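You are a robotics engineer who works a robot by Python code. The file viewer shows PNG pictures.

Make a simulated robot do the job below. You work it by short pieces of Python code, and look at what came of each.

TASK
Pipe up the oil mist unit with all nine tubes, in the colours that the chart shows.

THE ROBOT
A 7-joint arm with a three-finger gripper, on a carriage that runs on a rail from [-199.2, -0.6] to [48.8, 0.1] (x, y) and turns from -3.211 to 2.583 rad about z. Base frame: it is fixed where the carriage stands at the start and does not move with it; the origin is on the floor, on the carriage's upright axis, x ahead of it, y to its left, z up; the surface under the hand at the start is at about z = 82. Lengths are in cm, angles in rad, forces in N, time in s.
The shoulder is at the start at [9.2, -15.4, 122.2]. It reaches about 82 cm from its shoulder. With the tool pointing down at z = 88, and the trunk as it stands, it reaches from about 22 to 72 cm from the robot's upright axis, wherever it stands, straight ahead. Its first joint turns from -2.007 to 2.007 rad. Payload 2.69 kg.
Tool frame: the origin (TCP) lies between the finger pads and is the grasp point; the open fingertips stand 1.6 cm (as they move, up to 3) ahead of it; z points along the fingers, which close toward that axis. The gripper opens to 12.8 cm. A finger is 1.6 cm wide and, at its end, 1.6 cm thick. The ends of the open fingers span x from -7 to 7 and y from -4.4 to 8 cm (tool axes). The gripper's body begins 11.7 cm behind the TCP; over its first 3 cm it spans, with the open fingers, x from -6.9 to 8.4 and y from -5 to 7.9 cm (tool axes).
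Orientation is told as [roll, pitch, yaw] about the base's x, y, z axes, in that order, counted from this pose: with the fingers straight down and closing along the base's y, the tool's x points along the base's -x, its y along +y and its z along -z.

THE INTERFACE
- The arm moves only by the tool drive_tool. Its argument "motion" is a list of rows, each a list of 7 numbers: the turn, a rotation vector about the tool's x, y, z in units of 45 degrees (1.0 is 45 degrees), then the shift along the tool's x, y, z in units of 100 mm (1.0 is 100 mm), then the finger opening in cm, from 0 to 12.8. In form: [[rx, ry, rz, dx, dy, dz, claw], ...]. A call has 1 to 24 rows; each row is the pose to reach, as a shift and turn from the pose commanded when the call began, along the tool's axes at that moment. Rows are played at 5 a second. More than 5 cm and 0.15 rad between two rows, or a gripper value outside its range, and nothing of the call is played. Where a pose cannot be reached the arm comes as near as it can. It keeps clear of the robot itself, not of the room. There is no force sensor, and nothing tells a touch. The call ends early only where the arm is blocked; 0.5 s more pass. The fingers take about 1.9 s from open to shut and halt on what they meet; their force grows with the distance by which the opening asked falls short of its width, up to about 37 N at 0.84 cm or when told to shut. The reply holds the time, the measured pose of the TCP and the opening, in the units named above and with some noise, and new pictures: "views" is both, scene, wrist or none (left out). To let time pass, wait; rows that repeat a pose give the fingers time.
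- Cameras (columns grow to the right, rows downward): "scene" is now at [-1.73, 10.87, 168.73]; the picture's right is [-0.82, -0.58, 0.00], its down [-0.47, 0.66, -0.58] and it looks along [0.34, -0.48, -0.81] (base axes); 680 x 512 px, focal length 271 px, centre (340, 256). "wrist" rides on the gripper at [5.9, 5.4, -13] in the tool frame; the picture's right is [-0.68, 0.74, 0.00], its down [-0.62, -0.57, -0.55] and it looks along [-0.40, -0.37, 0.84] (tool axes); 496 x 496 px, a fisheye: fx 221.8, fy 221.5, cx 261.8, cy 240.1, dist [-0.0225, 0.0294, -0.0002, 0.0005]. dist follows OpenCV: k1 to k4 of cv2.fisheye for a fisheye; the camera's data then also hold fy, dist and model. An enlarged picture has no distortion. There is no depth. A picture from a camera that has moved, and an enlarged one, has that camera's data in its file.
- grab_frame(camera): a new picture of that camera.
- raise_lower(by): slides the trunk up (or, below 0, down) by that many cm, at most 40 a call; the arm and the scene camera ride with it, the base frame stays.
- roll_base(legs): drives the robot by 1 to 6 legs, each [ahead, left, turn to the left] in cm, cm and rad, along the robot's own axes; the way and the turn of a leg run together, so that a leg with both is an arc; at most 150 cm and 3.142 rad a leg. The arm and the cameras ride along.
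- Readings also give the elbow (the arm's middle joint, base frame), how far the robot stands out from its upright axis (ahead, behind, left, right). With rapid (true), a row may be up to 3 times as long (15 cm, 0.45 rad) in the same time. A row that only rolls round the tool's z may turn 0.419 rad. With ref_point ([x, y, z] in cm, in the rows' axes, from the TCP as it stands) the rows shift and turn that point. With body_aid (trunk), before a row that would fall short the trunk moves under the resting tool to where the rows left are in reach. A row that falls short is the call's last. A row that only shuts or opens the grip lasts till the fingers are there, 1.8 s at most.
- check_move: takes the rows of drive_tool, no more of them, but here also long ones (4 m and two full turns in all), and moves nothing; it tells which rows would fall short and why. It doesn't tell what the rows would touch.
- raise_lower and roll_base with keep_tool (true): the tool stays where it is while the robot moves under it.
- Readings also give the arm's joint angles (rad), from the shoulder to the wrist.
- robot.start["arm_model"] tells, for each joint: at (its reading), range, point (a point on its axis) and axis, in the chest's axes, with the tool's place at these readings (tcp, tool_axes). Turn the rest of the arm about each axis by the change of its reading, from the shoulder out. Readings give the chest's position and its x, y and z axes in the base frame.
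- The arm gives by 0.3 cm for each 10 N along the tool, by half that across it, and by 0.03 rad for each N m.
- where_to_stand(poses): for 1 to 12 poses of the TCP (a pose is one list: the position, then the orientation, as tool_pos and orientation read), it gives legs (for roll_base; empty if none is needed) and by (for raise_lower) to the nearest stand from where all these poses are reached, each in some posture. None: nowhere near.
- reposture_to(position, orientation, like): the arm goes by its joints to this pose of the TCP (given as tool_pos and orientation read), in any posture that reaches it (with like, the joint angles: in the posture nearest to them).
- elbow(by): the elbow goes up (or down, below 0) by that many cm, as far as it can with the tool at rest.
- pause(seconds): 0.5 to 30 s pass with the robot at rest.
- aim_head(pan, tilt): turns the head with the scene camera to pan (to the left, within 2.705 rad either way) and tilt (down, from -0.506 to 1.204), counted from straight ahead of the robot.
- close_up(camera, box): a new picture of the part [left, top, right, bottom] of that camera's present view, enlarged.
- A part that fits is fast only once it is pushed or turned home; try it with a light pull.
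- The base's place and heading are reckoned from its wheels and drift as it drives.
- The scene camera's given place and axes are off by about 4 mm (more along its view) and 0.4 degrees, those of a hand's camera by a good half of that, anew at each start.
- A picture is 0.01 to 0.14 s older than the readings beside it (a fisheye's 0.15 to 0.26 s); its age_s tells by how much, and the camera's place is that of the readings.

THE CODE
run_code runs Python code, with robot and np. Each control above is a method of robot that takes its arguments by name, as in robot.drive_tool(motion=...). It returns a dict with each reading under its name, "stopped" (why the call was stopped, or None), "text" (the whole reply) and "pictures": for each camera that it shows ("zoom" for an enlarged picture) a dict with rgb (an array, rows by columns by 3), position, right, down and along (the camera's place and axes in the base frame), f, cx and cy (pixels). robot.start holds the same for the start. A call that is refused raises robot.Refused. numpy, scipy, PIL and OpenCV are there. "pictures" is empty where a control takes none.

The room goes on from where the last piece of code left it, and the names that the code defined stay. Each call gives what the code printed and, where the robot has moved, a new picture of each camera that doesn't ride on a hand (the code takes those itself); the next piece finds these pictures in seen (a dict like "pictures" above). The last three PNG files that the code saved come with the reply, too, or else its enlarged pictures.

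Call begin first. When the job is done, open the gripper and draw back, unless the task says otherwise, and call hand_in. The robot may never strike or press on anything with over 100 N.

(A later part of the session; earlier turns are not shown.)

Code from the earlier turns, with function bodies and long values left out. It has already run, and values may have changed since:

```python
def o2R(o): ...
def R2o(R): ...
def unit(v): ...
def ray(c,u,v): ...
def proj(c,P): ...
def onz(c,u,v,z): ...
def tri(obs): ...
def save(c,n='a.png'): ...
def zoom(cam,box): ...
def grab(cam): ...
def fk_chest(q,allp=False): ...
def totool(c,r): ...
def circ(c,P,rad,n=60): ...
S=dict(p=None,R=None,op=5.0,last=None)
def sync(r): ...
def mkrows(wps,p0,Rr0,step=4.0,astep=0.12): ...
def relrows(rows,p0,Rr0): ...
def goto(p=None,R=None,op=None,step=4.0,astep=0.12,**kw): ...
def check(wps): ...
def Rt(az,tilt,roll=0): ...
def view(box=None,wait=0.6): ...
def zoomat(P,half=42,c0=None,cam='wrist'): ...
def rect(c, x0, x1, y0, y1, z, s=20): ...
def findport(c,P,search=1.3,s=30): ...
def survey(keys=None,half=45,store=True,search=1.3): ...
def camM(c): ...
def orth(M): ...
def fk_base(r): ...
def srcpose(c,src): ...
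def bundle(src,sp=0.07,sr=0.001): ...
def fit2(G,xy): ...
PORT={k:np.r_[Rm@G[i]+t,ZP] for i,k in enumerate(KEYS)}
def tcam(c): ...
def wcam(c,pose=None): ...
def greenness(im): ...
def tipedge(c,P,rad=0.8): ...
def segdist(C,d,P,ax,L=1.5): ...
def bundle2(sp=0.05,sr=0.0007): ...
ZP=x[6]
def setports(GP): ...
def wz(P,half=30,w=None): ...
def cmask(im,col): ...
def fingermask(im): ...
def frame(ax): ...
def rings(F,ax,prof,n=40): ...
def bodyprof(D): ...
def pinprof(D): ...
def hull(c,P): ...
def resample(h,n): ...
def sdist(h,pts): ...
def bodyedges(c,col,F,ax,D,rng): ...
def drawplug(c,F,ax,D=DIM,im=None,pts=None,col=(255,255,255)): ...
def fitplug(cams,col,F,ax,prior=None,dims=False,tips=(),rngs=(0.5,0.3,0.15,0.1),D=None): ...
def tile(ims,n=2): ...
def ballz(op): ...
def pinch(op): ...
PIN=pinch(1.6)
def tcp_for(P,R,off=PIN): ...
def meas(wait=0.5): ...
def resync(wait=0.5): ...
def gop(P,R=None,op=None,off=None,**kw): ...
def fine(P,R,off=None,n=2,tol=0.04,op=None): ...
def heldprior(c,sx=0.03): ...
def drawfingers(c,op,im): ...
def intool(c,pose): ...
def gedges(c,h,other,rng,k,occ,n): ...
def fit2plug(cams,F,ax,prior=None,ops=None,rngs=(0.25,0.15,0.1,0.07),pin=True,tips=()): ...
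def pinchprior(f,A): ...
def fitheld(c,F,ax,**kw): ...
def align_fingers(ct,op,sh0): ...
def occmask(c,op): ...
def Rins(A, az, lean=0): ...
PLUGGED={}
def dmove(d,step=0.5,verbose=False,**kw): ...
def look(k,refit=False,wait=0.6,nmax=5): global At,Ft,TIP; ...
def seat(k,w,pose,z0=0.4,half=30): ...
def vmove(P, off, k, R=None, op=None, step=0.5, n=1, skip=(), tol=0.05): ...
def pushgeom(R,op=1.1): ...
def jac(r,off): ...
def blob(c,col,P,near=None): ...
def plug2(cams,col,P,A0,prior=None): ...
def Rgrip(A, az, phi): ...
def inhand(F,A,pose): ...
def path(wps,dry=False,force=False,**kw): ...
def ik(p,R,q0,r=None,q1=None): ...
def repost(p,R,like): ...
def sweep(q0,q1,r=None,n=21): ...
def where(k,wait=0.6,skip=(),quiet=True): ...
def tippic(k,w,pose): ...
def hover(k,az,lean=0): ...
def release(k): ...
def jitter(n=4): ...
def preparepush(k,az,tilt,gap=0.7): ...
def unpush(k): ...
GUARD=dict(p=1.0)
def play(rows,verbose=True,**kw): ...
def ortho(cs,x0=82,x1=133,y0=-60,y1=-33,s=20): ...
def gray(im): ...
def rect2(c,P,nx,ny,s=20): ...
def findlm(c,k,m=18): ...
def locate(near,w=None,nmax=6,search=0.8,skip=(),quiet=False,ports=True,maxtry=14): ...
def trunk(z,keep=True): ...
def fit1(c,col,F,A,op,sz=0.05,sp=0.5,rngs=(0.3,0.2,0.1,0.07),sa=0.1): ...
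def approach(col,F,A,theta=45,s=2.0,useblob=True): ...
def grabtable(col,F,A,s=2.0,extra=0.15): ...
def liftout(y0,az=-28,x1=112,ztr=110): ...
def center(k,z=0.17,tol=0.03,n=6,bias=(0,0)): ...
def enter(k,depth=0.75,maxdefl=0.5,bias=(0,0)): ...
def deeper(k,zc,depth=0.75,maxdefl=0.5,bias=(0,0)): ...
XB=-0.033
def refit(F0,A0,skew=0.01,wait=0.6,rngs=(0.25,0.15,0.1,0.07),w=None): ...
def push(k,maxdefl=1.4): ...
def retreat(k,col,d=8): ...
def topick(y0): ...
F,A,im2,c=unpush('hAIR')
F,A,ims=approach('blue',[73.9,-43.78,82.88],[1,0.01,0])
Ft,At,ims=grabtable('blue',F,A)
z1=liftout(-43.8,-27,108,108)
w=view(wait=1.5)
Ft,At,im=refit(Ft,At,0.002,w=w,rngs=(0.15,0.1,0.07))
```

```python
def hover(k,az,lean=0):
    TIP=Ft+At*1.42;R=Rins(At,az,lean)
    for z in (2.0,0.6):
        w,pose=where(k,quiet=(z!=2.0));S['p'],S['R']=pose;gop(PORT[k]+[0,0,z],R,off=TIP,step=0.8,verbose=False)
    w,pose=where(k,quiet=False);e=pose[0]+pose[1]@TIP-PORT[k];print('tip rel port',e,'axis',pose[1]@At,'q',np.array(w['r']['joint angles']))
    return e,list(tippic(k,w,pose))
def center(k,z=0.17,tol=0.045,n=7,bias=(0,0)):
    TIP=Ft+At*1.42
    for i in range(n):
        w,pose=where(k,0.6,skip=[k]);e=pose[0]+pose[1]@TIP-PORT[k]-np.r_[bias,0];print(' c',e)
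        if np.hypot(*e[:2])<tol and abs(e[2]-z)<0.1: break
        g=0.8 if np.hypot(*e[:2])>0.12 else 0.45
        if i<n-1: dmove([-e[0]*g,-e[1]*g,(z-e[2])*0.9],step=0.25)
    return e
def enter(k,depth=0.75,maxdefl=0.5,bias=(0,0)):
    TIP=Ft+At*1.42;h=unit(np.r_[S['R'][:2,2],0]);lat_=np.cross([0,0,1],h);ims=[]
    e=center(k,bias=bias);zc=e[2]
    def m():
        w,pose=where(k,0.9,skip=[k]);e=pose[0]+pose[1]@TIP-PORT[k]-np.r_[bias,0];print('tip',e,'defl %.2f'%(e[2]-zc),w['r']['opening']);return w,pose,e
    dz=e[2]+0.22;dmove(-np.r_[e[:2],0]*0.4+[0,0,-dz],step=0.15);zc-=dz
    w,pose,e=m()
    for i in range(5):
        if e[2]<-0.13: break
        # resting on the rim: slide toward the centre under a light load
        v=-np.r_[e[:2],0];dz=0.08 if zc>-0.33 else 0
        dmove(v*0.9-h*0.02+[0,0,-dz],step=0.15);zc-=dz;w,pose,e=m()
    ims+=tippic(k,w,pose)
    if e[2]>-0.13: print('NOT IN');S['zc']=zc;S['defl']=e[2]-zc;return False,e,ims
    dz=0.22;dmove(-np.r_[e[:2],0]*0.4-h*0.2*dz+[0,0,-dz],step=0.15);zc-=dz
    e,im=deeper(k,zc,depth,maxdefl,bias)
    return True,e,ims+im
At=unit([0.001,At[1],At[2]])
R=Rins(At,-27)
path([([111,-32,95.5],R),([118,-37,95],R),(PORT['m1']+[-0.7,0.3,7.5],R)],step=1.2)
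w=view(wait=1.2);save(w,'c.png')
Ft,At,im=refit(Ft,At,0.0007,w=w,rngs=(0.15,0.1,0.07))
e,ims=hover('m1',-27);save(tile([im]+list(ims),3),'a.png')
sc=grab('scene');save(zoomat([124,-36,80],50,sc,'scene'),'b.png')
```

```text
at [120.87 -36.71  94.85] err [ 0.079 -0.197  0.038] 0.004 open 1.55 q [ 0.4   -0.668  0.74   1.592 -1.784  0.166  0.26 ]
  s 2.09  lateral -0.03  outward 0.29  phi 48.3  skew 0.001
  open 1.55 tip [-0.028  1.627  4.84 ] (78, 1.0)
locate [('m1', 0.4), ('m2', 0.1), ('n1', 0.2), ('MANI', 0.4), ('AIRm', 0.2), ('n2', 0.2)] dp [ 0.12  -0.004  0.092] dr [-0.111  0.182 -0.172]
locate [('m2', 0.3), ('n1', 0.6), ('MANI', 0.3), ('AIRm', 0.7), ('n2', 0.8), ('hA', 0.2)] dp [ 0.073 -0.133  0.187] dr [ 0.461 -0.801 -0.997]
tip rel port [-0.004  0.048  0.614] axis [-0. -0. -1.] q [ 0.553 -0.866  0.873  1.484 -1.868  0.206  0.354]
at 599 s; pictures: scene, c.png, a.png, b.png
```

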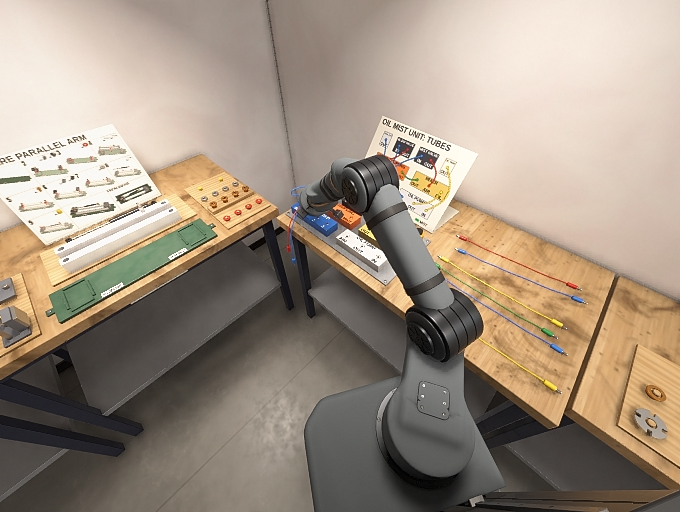

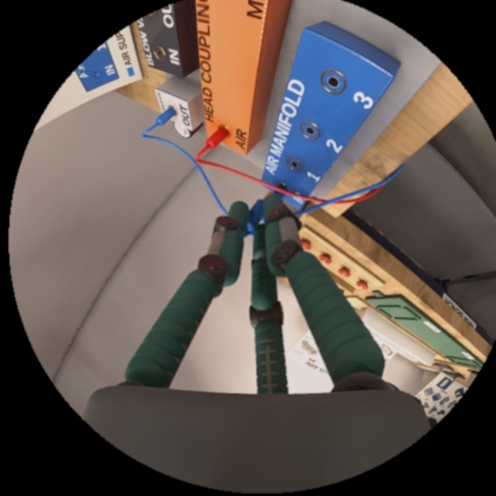

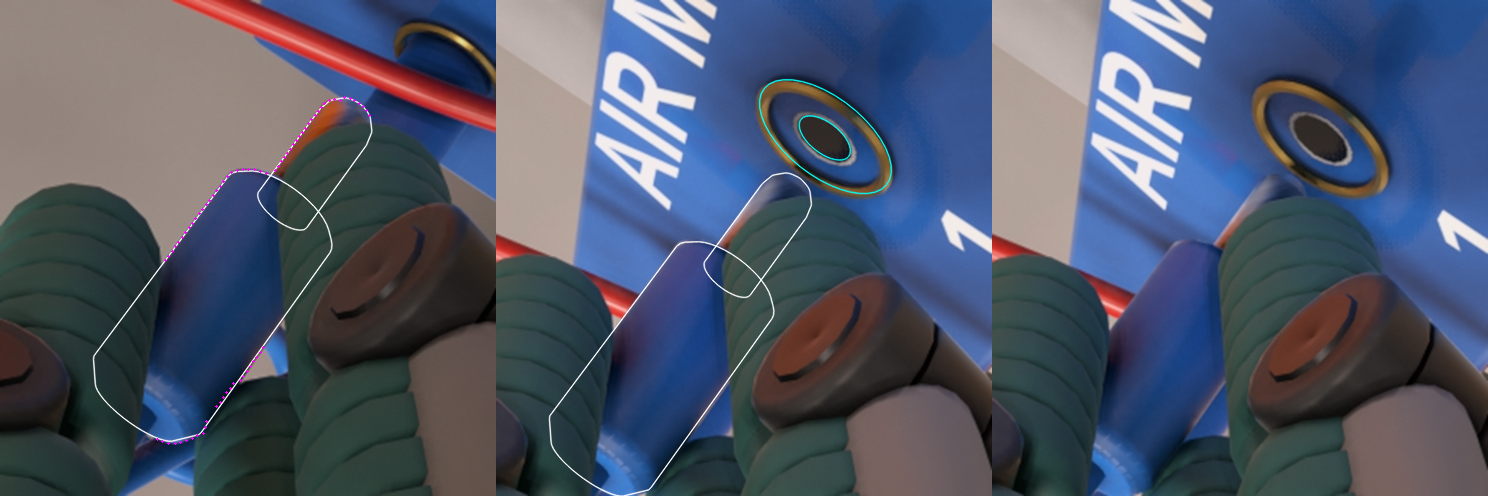

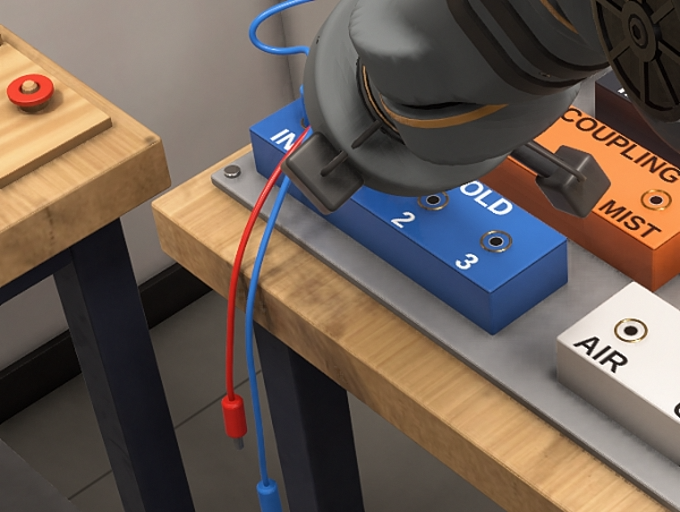

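```python
ok,e,ims=enter('m1',0.76);save(tile(ims),'a.png')
```

```text
c [0.007 0.044 0.606]
 c [0.008 0.041 0.286]
 c [0.023 0.043 0.173]
 c [0.021 0.043 0.174]
 c [-0.019 -0.088  0.187]
 c [ 0.085 -0.015  0.165]
 c [ 0.081 -0.014  0.166]
tip [-0.113  0.028 -0.141] defl 0.08 1.55
tip [-0.094  0.02  -0.359] defl 0.08 1.55
tip [-0.073  0.014 -0.442] defl 0.22 1.55
tip [-0.082  0.019 -0.731] defl 0.15 1.55
at 633 s; pictures: scene, a.png
```

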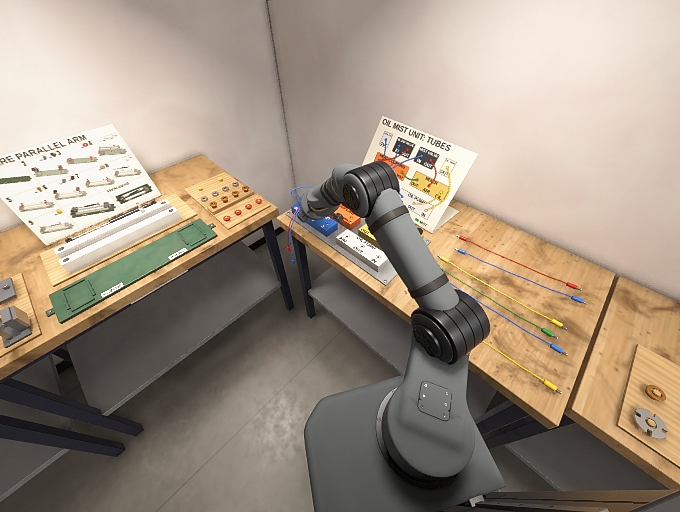

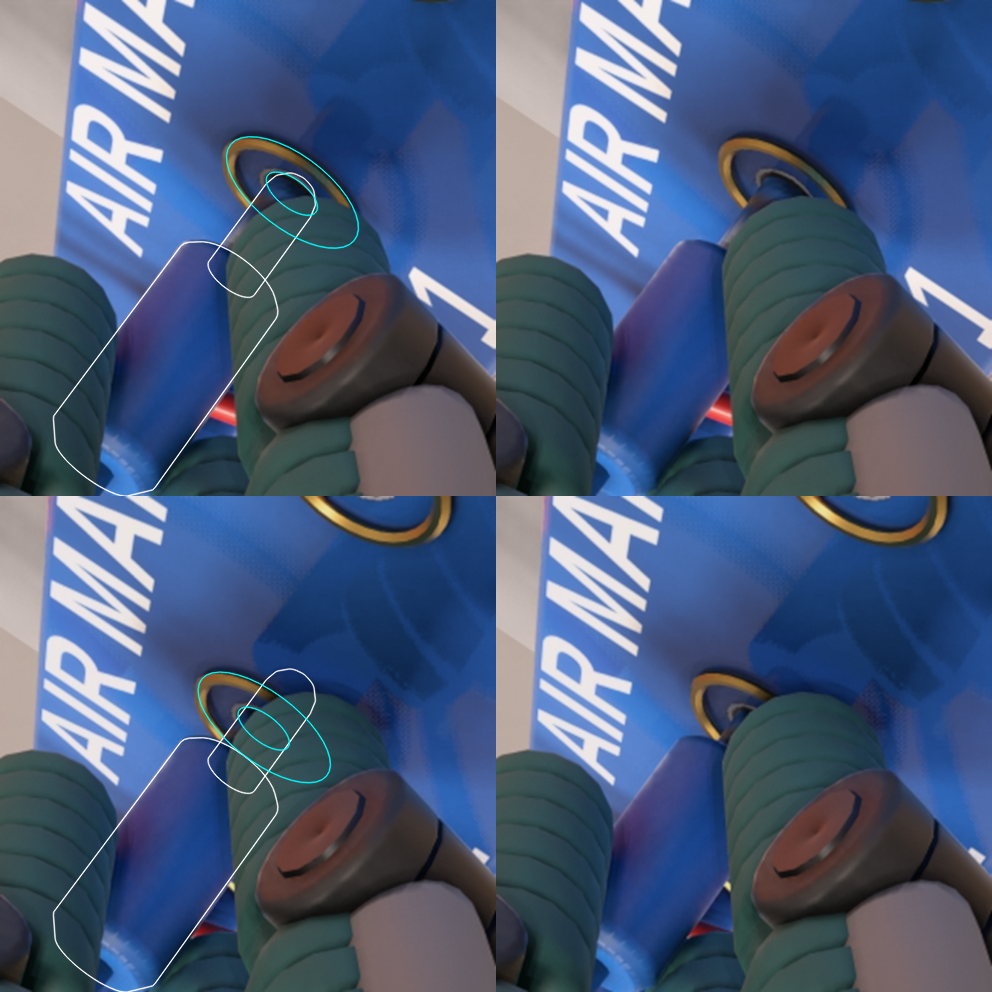

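```python
release('m1')
F,A,im1,c=preparepush('m1',-27,42,0.68)
save(im1,'a.png');save(view(),'c.png')
```

```text
locate [('m2', 0.2), ('n1', 0.1), ('MANI', 0.7), ('AIRm', 0.4), ('n2', 0.1), ('hA', 0.1)] dp [0.011 0.046 0.1  ] dr [-0.274 -0.604  0.671]
pinch [-0.057 -0.031  4.396] 1.04 [ 0.276 -0.497  0.81   1.477 -0.695  0.185 -0.867]
seat m1 [-0.006 -0.004  0.611] [-0.009  0.001 -1.   ] (64, 0.97)
at 645 s; pictures: scene, a.png, c.png
```

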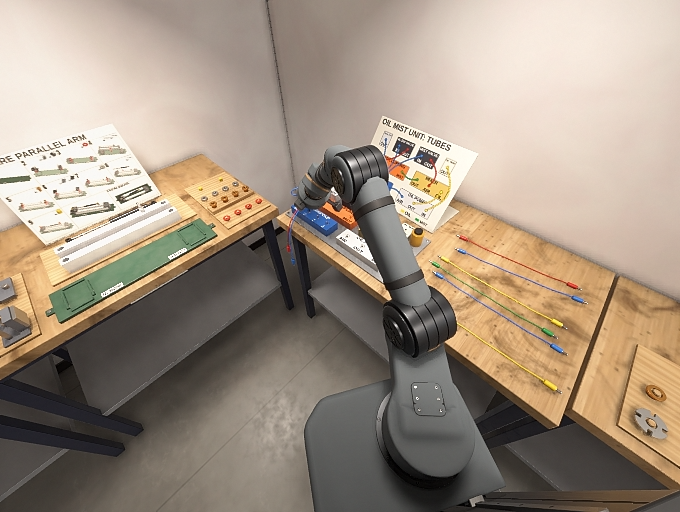

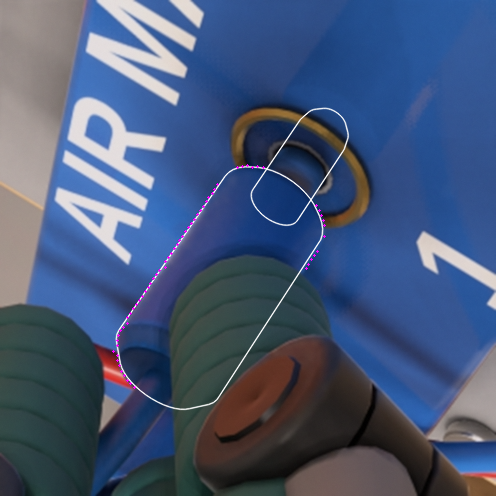

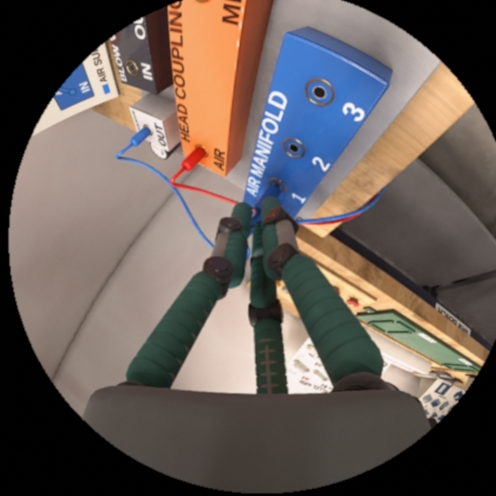

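```python
im=push('m1',1.3)
F,A,im2,c=unpush('m1');save(tile([im,im2,c['rgb']],3),'a.png')
```

```text
pinch [-0.007 -0.037  3.876] defl 0.15 1.09
pinch [-0.064  0.042  3.825] defl 0.36 1.09
pinch [-0.019  0.081  3.725] defl 0.54 1.09
pinch [-0.042  0.073  3.661] defl 0.74 1.08
pinch [-0.024  0.041  3.541] defl 0.80 1.08
pinch [-0.075  0.046  3.202] defl 0.64 1.16
pinch [-0.035  0.03   3.139] defl 0.76 1.16
pinch [-0.071  0.02   3.134] defl 0.93 1.16
pinch [-0.095  0.002  3.128] defl 1.11 1.16
pinch [-0.083  0.004  3.115] defl 1.28 1.16
pinch [-0.094  0.008  3.11 ] defl 1.45 1.16
LIMIT
locate [('m2', 0.2), ('n1', 0.4), ('MANI', 0.8), ('AIRm', 0.2), ('n2', 0.7), ('hA', 0.3)] dp [ 0.111 -0.047  0.05 ] dr [ 0.156 -0.554 -0.135]
seat m1 [-0.007 -0.009  0.069] [-0.012  0.007 -1.   ] (69, 0.91)
at 665 s; pictures: scene, a.png
```

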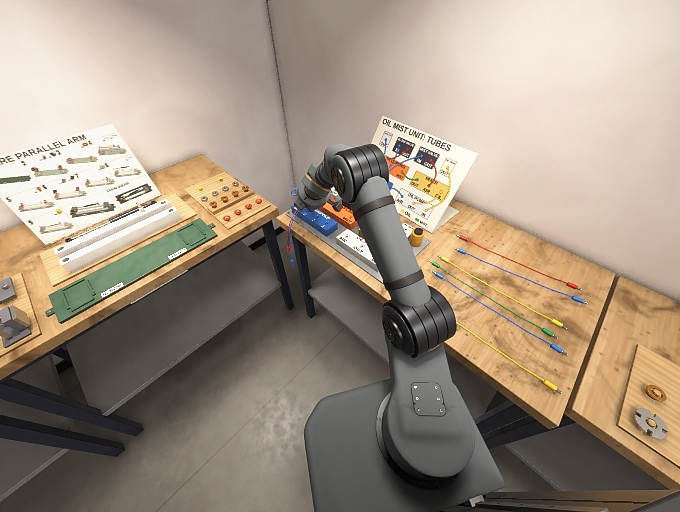

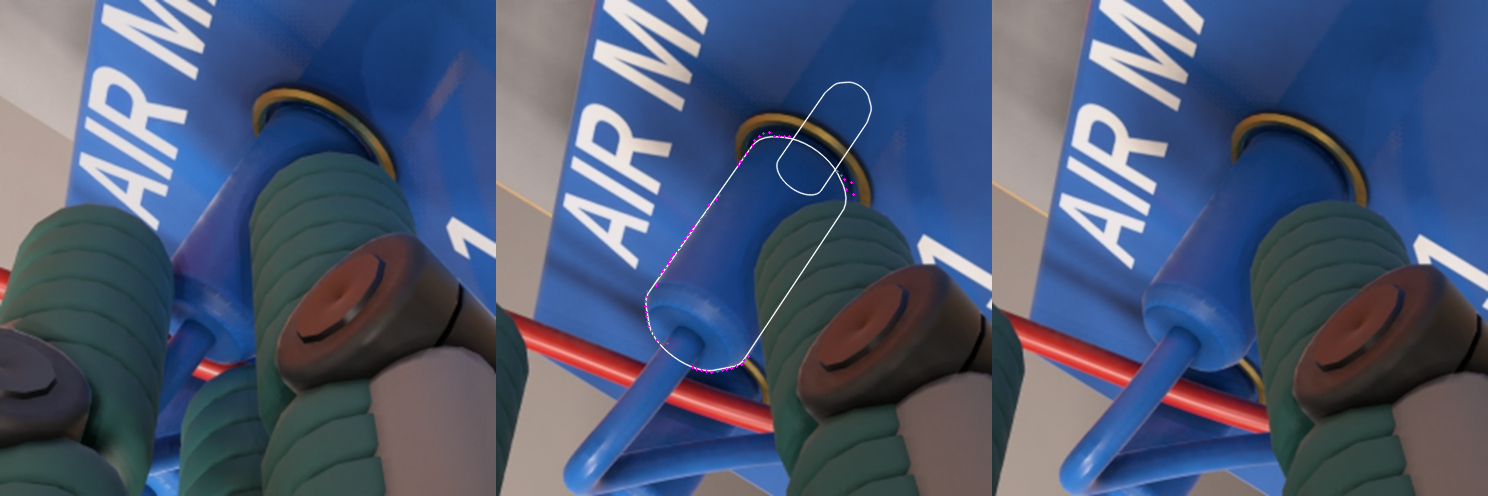

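```python
def push(k,maxdefl=1.3):
    d=S['push'];sh,off,h,e,zc=d['sh'],d['off'],d['h'],d['e'],d['zc'];GUARD['p']=2.2
    for i in range(18):
        defl=e[2]-zc;free=(zc>d['gap']+3.4);z0=e[2]
        dz=zc-(d['gap']+3.1) if free else (0.27 if defl<0.5 else 0.17)
        lat=-np.r_[e[:2],0]*0.6-(0 if free else h*0.22*dz)
        dmove(lat+[0,0,-dz],step=0.2);zc-=dz
        w,pose=where(k,0.8,skip=[k]);e=pose[0]+pose[1]@off-PORT[k]-sh;op=w['r']['opening']
        g=e[2]+0.9*(op-1.16)+0.5*np.linalg.norm(sh)-3.14
        print('pinch',e,'defl %.2f gap~%.2f'%(e[2]-zc,g),op);d.update(e=e,zc=zc,g=g)
        if g<0.15 and z0-e[2]<0.06 and e[2]-zc>0.4: print('HOME');break
        if e[2]-zc>maxdefl or g<-0.3: print('LIMIT');break
    c=wz(PORT[k]+[0,0,1.3],30,w);return c['rgb']
def unpush(k):
    d=S['push'];defl=d['e'][2]-d['zc'];h=d['h']
    dmove(np.array([0,0,defl])+h*0.25*defl,step=0.3);dmove([0,0,1.2],step=0.6)
    goto(op=3.0,verbose=False);dmove(-h*0.9+[0,0,0.5])
    w,pose=where(k,0.8,skip=[k],quiet=False);return seat(k,w,pose,max(0.03,d.get('g',0)))
def hanglook(col,Pp,az=-45,stage=True):
    Pp=np.array(Pp,float);R=Rt(az,49,180);S['op']=4.5
    wps=[(Pp-R[:,2]*13+[0,0,4],R),(Pp-R[:,2]*9,R)]
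    if stage: wps=[([Pp[0]-13,-19,96],Rt(az*0.5-14,46,180))]+wps
    path(wps,step=2)
    w=view(wait=2.0);c=wz(Pp,60,w);u=blob(c,col,Pp);d=ray(c,*u);P1=c['position']+d*np.linalg.norm(Pp-c['position']);cA=wz(P1,28,w);save(w,'c.png')
    path([(P1-R[:,2]*7+R[:,0]*-4.5+R[:,1]*-2,R)],step=2,verbose=False)
    w=view(wait=1.0);c=wz(P1,50,w);u=blob(c,col,P1);P2,e=tri([(cA,*blob(cA,col,P1)),(c,*u)]);cB=wz(P2,28,w)
    return plug2([cA,cB],col,P2,[0,0,-1])
retreat('m1','blue')
F,A,ims=hanglook('blue',[123,-26.3,64.5]);save(tile(ims),'a.png')
```

```text
at [116.76 -19.96  71.23] err [ 0.157 -0.057 -0.074] 0.005 open 4.48 q [ 0.286 -1.086  1.381  1.466 -2.063  0.864  0.969]
plug F [124.811 -26.681  62.567] A [-0.041  0.013 -0.999] (313, 0.88) [0.03 0.03]
at 675 s; pictures: scene, c.png, a.png
```

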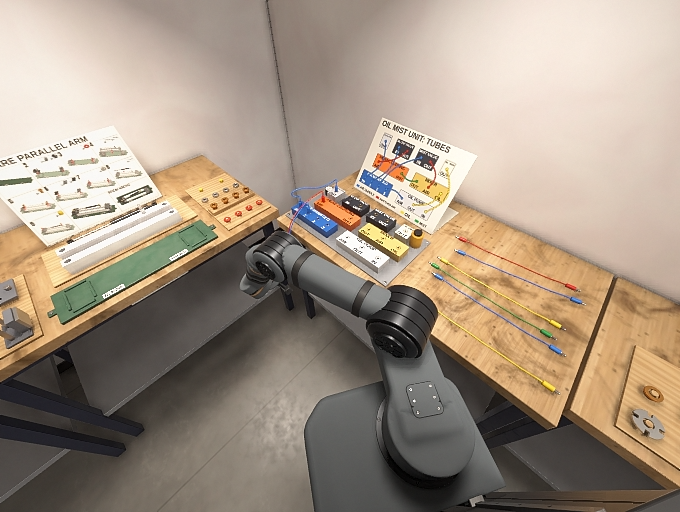

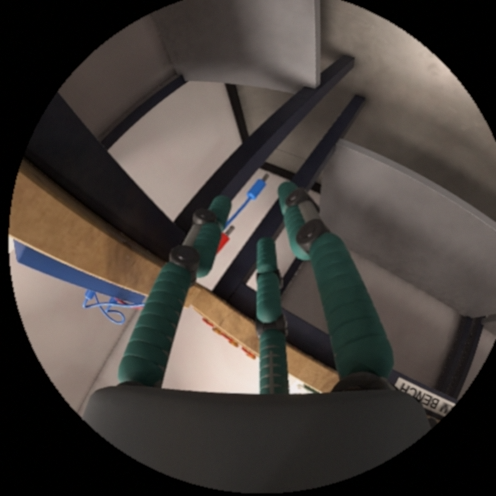

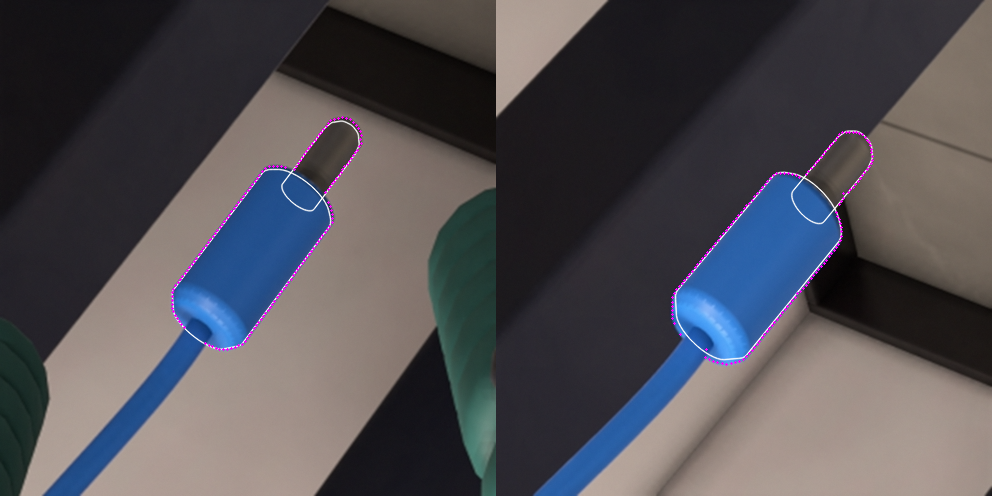

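```python
def hanggrab(col,F,A,az=-42,phi=45,s=2.05):
    R,n=Rgrip(A,az,phi);A0=A.copy();ims=[]
    def fit(F,A,op,sp,wait=1.0):
        w=view(wait=wait);c=wz(F-A*0.8,30,w);F0=F.copy()
        F,A,E,q=fit2plug([c],F,A,ops=[op],prior=lambda f,a:np.r_[(f-F0)/sp,(a-A0)/0.003],rngs=(0.3,0.2,0.1,0.07));print('fit',F,'d',F-F0,q)
        f,a=inhand(F,A,c['pose']);ims.append(drawplug(c,F,A,pts=E[0]));S['p'],S['R']=c['pose'];return F,A,f,a
    S['op']=3.4;resync()
    path([(F-A*s-n*3.5-A*2.5,R),(F-A*s-n*2.2-A*1.2,R)],step=1.5,verbose=False)
    F,A,f,a=fit(F,A,3.4,0.3)
    gop(F-A*s-n*0.4,R,op=3.0,step=0.8,verbose=False)
    F,A,f,a=fit(F,A,3.0,0.2)
    gop(F-A*s+n*0.12,R,op=2.2,step=0.5,verbose=False)
    F,A,f,a=fit(F,A,2.2,0.06)
    e=F-A*s+n*0.12-(S['p']+S['R']@PIN)
    if np.linalg.norm(e)>0.15: dmove(e);f=f-S['R'].T@e
    goto(op=1.6,verbose=False);goto(op=0.9,verbose=False)
    a=unit([np.clip(a[0]*0.5,-0.003,0.003),a[1],a[2]])
    Ft,At,im=refit(f+[XB-f[0],0,0],a,0.0007);ims.append(im)
    return Ft,At,ims
Ft,At,ims=hanggrab('blue',F,A,-42,45);save(tile(ims),'a.png')
```

```text
fit [124.637 -26.591  62.842] d [-0.174  0.089  0.274] (159, 1.0)
  s 3.03  lateral -0.02  outward 1.96  phi 44.9  skew 0.002
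fit [124.544 -26.594  62.68 ] d [-0.093 -0.002 -0.161] (145, 0.99)
  s 2.19  lateral 0.06  outward 0.34  phi 44.8  skew 0.001
fit [124.511 -26.539  62.652] d [-0.033  0.055 -0.029] (95, 0.98)
  s 1.99  lateral 0.06  outward -0.07  phi 44.7  skew 0.001
  s 2.09  lateral -0.03  outward 0.02  phi 45.4  skew 0.001
  open 1.51 tip [-0.029  1.683  4.769] (71, 0.97)
at 689 s; pictures: scene, a.png
```

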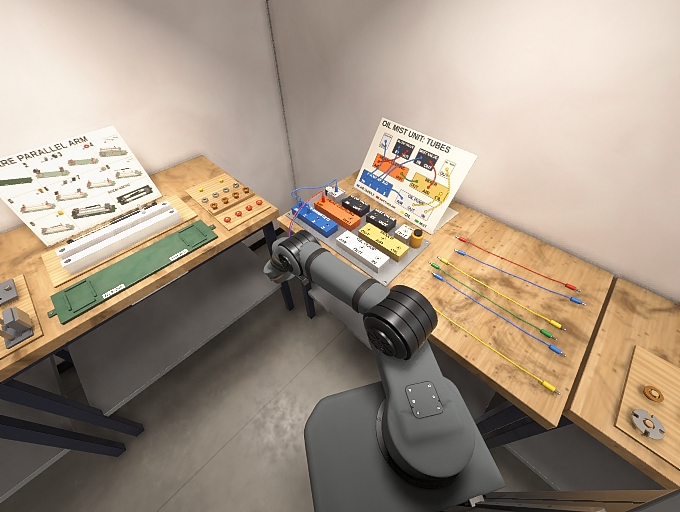

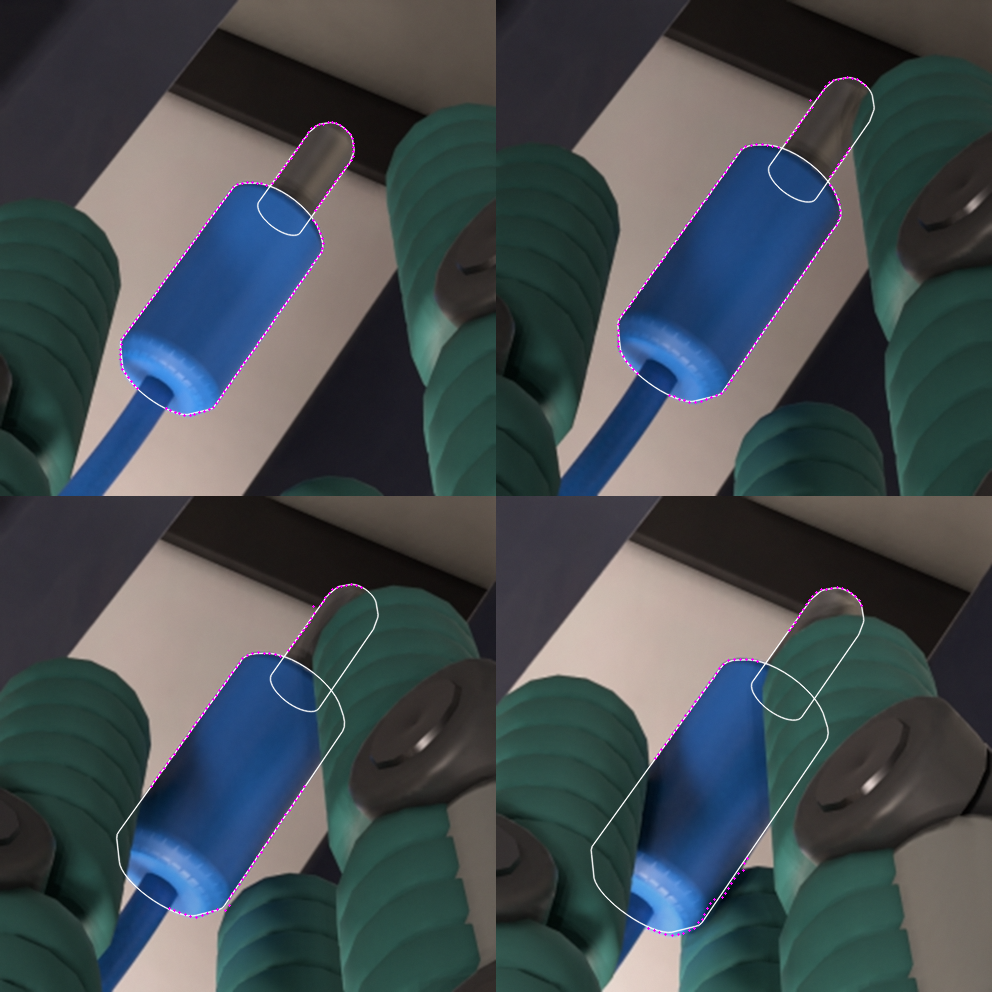

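```python
R1=Rins(At,-40);R=Rins(At,-37)
wps=[([120.5,-22.5,69],R1),([120,-22,94],R1),([121,-32,108],R),([120,-48,107],R),(PORT['bIN']+[-0.5,0.4,8],R)]
print(path(wps,dry=True))
r=path(wps[:3],step=1.5)
w=view(wait=0.6);save(w,'b.png')
r=path(wps[3:],step=1.5)
w=view(wait=1.0);save(w,'c.png')
Ft,At,im=refit(Ft,At,0.0007,w=w,rngs=(0.15,0.1,0.07))
sc=grab('scene');save(tile([im,zoomat([122,-42,88],50,sc,'scene')['rgb']]),'a.png')
```

```text
every row is in reach
at [119.08 -30.67 109.22] err [-0.169  0.011  0.179] 0.007 open 1.51 q [ 0.138 -0.536  0.417  1.511 -0.834  0.675 -0.805]
at [115.02 -53.28  95.58] err [ 0.21  -0.141  0.16 ] 0.007 open 1.51 q [ 0.501 -0.473  0.841  1.33  -0.312  0.208 -1.316]
  s 2.07  lateral -0.03  outward -0.03  phi 44.7  skew 0.001
  open 1.51 tip [-0.028  1.677  4.756] (69, 0.99)
at 708 s; pictures: scene, b.png, c.png, a.png
```

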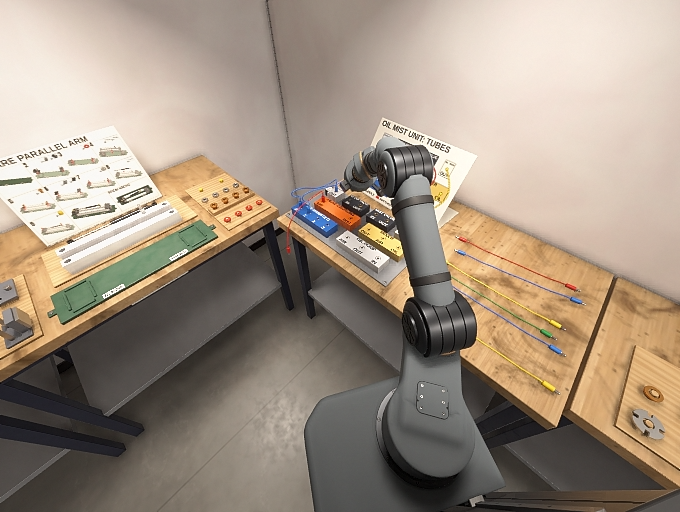

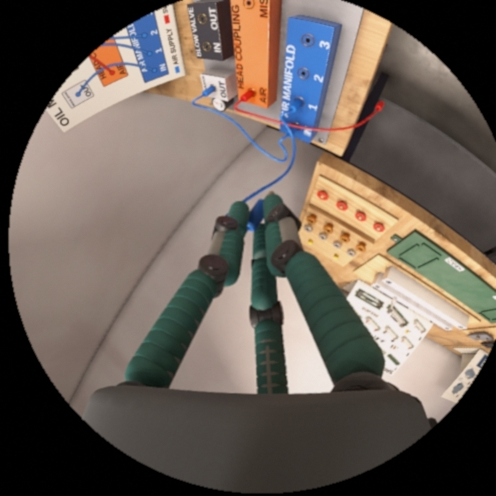

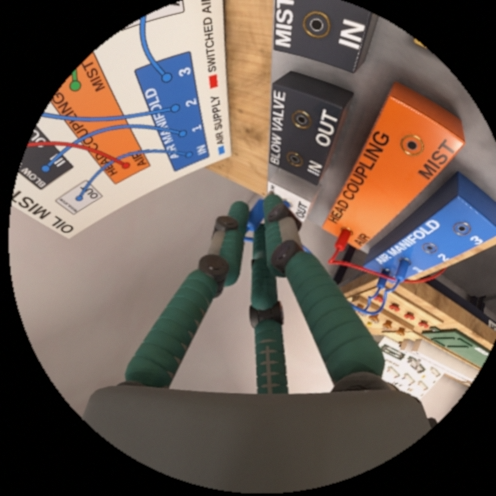

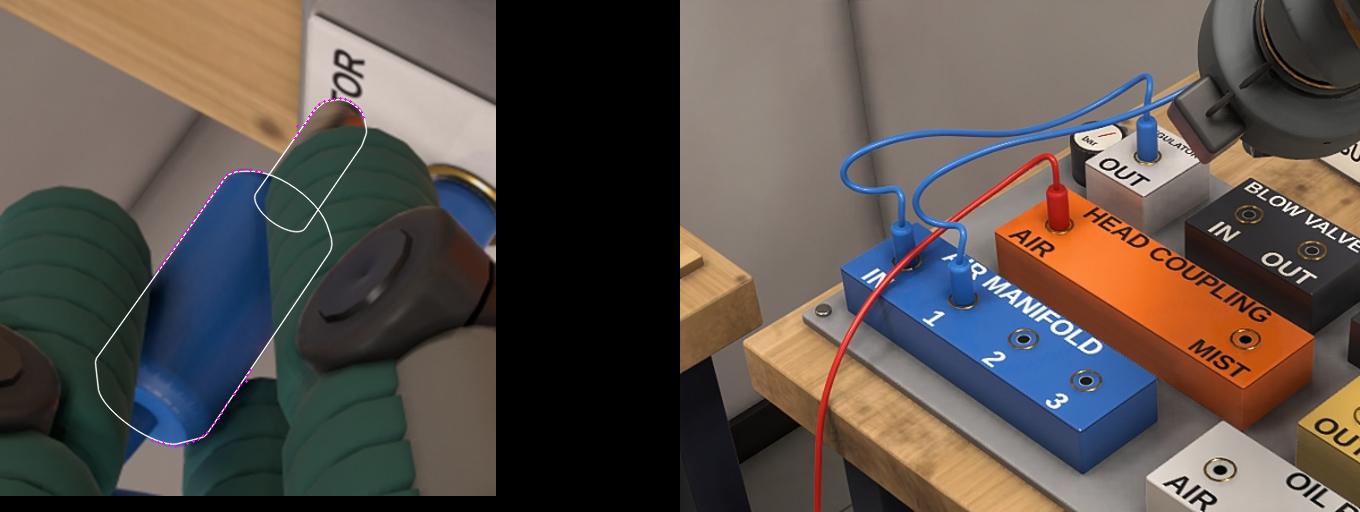

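```python
def hb(): return -0.05*unit(S['R'][:2,2])
e,ims0=hover('bIN',-37)
ok,e,ims=enter('bIN',0.76,bias=hb());save(tile(ims0+ims),'a.png')
```

```text
locate [('bIN', 0.1), ('bOUT', 0.5), ('BLOW', 0.4), ('bI', 0.2), ('VALb', 0.4), ('bO', 0.6)] dp [ 0.08  -0.169  0.225] dr [ 0.271 -0.098  0.064]
locate [('bIN', 1.8), ('BLOW', 0.7), ('bI', 1.0), ('VALb', 0.4), ('bO', 0.3), ('COUP', 0.5)] dp [ 0.064 -0.19   0.195] dr [ 0.253  0.785 -0.47 ]
tip rel port [-0.024  0.146  0.511] axis [ 0.002  0.003 -1.   ] q [ 0.476 -0.436  0.93   1.321 -0.34   0.134 -1.257]
 c [0.022 0.121 0.515]
 c [-0.087 -0.007  0.271]
 c [0.03  0.059 0.101]
 c [-0.003 -0.081  0.113]
 c [-0.015 -0.07   0.21 ]
 c [0.018 0.071 0.185]
 c [0.053 0.01  0.148]
tip [ 0.019  0.029 -0.161] defl 0.06 1.51
tip [-0.007  0.007 -0.326] defl 0.11 1.51
tip [-0.012  0.01  -0.418] defl 0.24 1.51
tip [ 0.006  0.017 -0.705] defl 0.17 1.51
tip [ 0.001  0.02  -0.773] defl 0.33 1.51
at 753 s; pictures: scene, a.png
```

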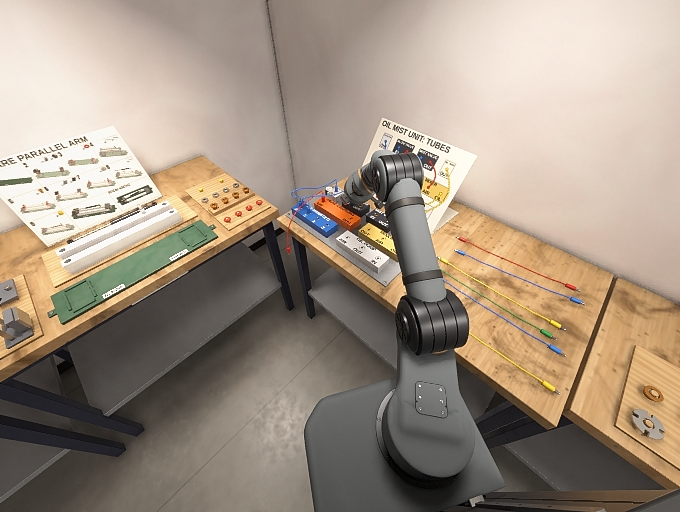

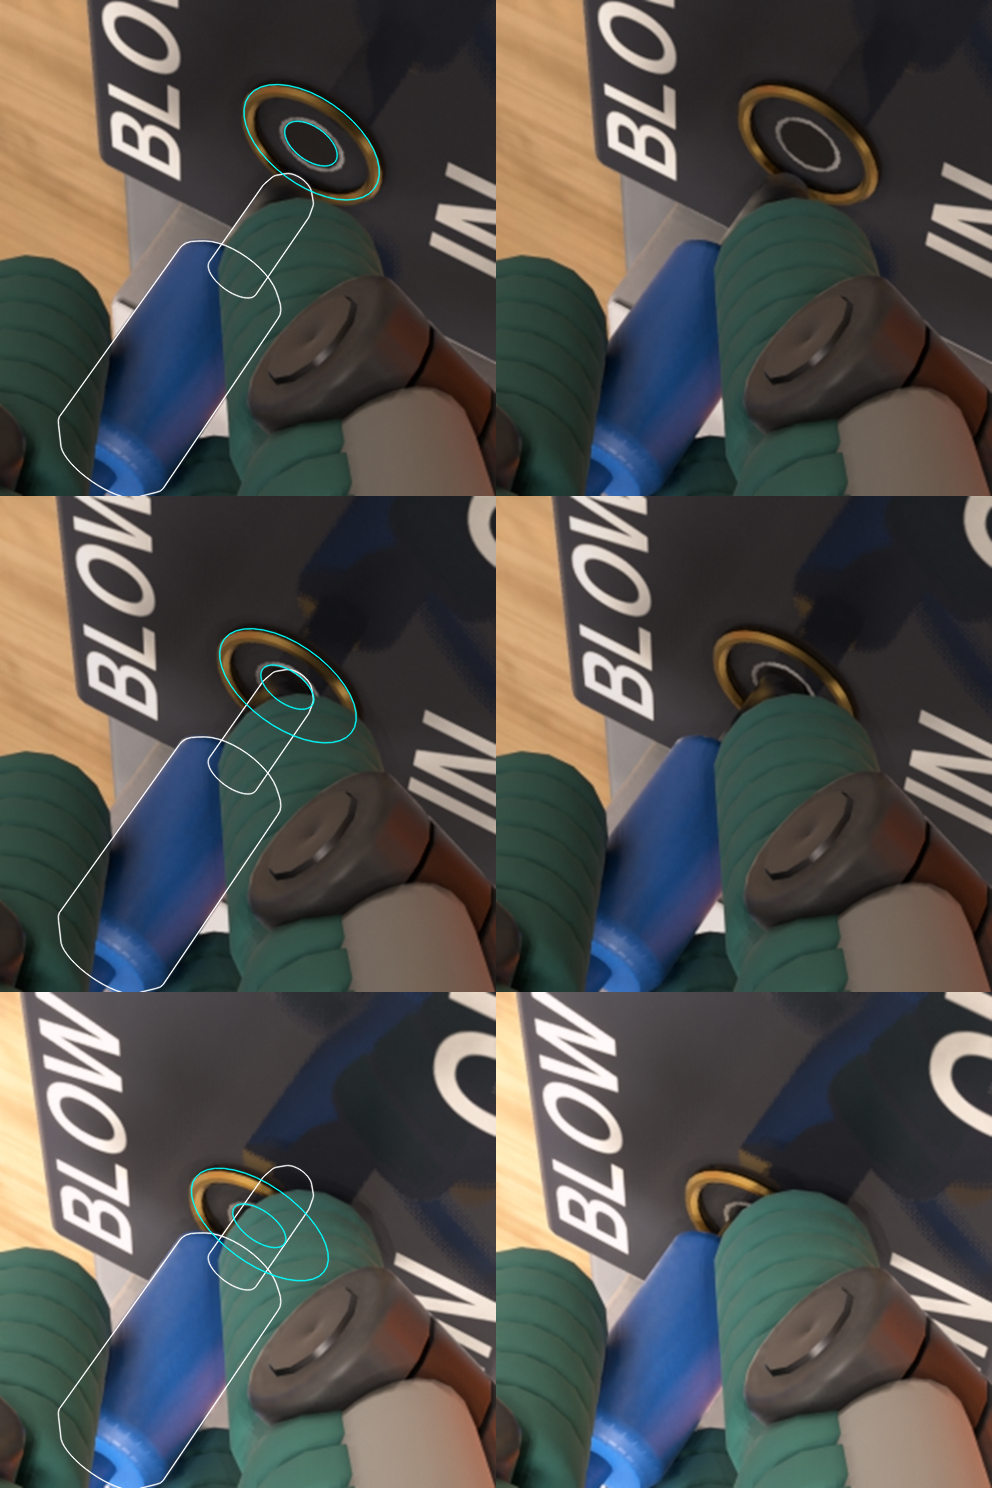

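```python
def finish(k,az,tilt,gap=0.66,maxdefl=1.3):
    release(k)
    F,A,im1,c=preparepush(k,az,tilt,gap)
    if not (0.35<F[2]-ZP<0.95 and np.hypot(*S['push']['e'][:2])<0.2 and S['last']['opening']<1.25):
        print('CHECK before push');return [im1,c['rgb']]
    im=push(k,maxdefl)
    F,A,im2,c=unpush(k);return [im1,im,im2,c['rgb']]
save(tile(finish('bIN',-37,44)),'a.png')
```

```text
locate [('BLOW', 0.3), ('bI', 0.3), ('VALb', 0.4), ('bO', 0.2), ('COUP', 0.2), ('HEAD', 0.2)] dp [-0.001 -0.161  0.119] dr [ 1.12  -0.191 -0.665]
pinch [0.012 0.009 4.381] 1.11 [ 0.485 -0.452  0.935  1.272 -0.326  0.202 -1.304]
seat bIN [-0.006  0.002  0.594] [-0.01  0.01 -1.  ] (71, 0.99)
pinch [ 0.002 -0.019  3.877] defl 0.12 gap~0.70 1.11
pinch [0.065 0.002 3.848] defl 0.36 gap~0.74 1.18
pinch [0.022 0.055 3.781] defl 0.56 gap~0.67 1.18
pinch [-0.032  0.018  3.692] defl 0.64 gap~0.58 1.18
pinch [-0.063 -0.     3.584] defl 0.70 gap~0.46 1.17
pinch [-0.069  0.092  3.531] defl 0.82 gap~0.41 1.17
pinch [-0.083  0.031  3.496] defl 0.96 gap~0.42 1.22
pinch [-0.015  0.01   3.45 ] defl 1.08 gap~0.37 1.22
pinch [-0.06   0.035  3.049] defl 0.85 gap~-0.03 1.22
pinch [-0.06   0.028  3.048] defl 1.02 gap~-0.03 1.22
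HOME
locate [('bOUT', 0.7), ('BLOW', 0.6), ('bI', 0.5), ('VALb', 0.7), ('bO', 0.6), ('COUP', 0.1)] dp [ 0.008 -0.001  0.052] dr [ 1.071 -0.858 -0.161]
seat bIN [-0.011 -0.016  0.033] [-0.011  0.011 -1.   ] (82, 0.95)
at 781 s; pictures: scene, a.png
```

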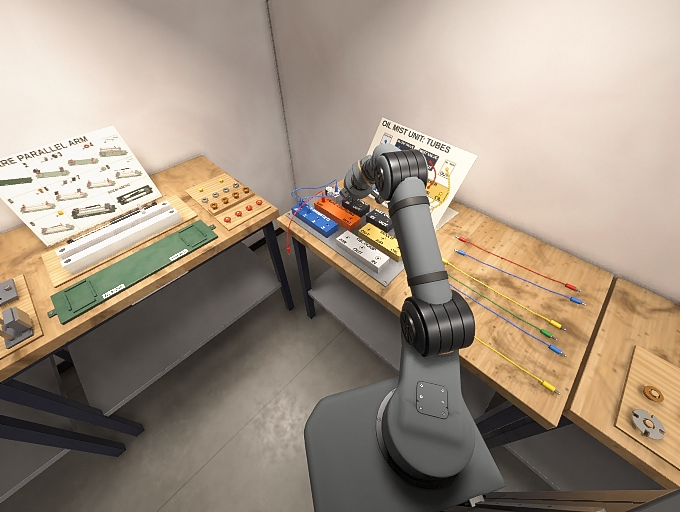

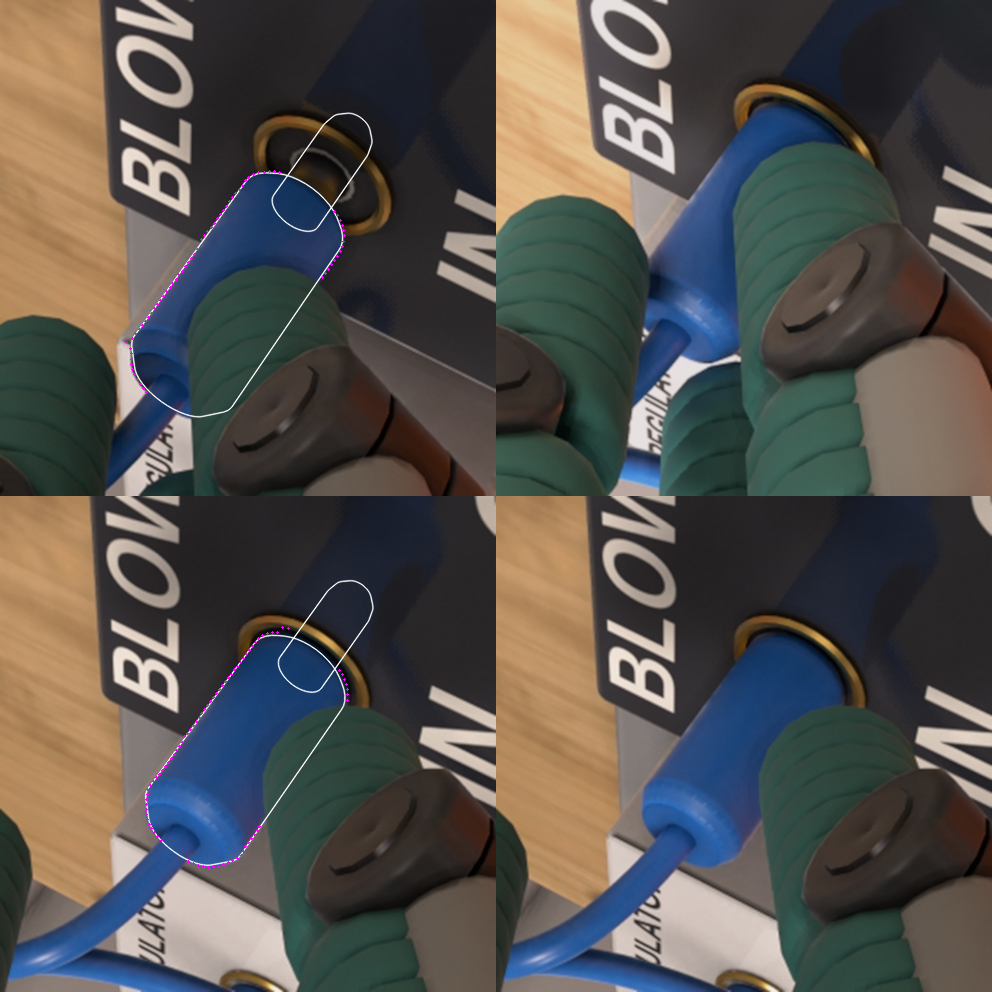

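```python
retreat('bIN','blue',9)
path([([106,-36,100],Rt(-35,45,180))],step=2.5,verbose=False)
F,A,ims=hanglook('red',[126.5,-26.3,72]);save(tile(ims),'a.png')
```

```text
at [119.98 -19.95  78.73] err [-0.123 -0.047 -0.074] 0.004 open 4.53 q [-1.171  0.897  1.152  1.569  0.995 -0.606 -1.834]
plug F [125.778 -26.482  70.45 ] A [-0.037  0.079 -0.996] (321, 0.91) [0.03 0.03]
at 793 s; pictures: scene, c.png, a.png
```

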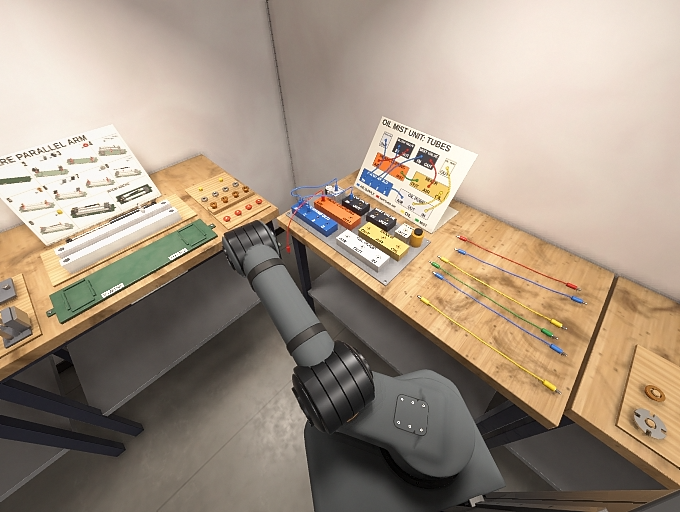

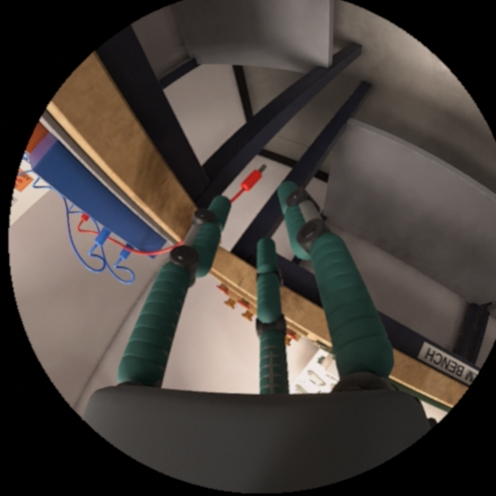

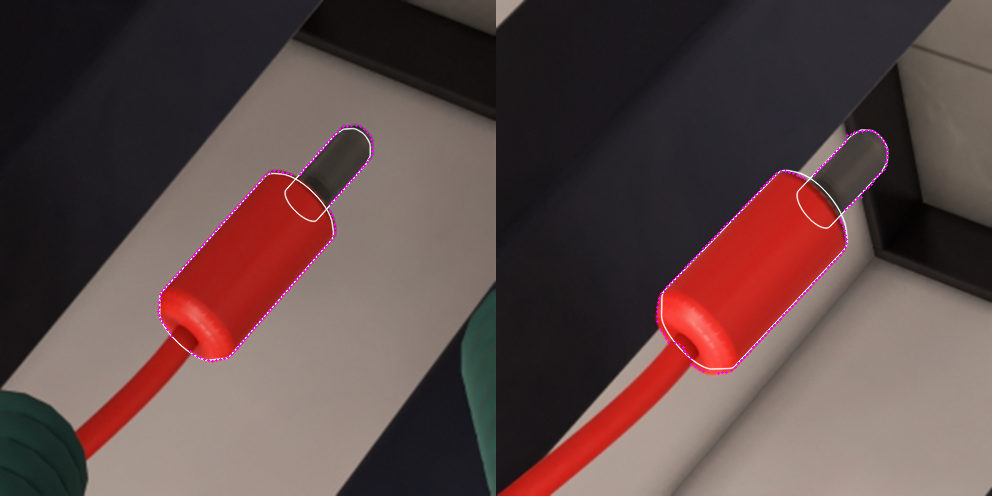

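```python
Ft,At,ims=hanggrab('red',F,A,-42,44);save(tile(ims),'a.png')
R1=Rins(At,-40);R=Rins(At,-39)
wps=[([123,-22.5,77],R1),([122,-22,94],R1),([121,-32,106],R),([116,-46,107],R),(PORT['bOUT']+[-0.5,0.4,8],R)]
print(path(wps,dry=True),S['last']['joint angles'])
```

```text
fit [125.634 -26.528  70.603] d [-0.144 -0.045  0.153] (148, 0.99)
  s 3.11  lateral 0.17  outward 2.08  phi 44.1  skew 0.004
fit [125.561 -26.47   70.592] d [-0.073  0.058 -0.012] (148, 0.93)
  s 2.04  lateral 0.06  outward 0.48  phi 44.0  skew 0.003
fit [125.523 -26.613  70.641] d [-0.037 -0.143  0.05 ] (99, 1.0)
  s 2.08  lateral 0.09  outward -0.24  phi 44.0  skew -0.005
  s 2.36  lateral -0.03  outward 0.08  phi 42.2  skew -0.002
  open 1.57 tip [-0.041  1.673  5.145] (72, 0.86)
would fall short: row 6, 7, 8, 9, 10, 11, 12, 13 (row 6: joint 7 at its end (1 is at the shoulder); short by 4.4 cm and 0.0 rad; another posture of the arm reaches the last pose; with body_aid the robot looks for a place from which the rows are in reach) [-0.703, 0.468, 1.264, 1.328, 1.262, -0.3, -2.318]
at 809 s; pictures: scene, a.png
```

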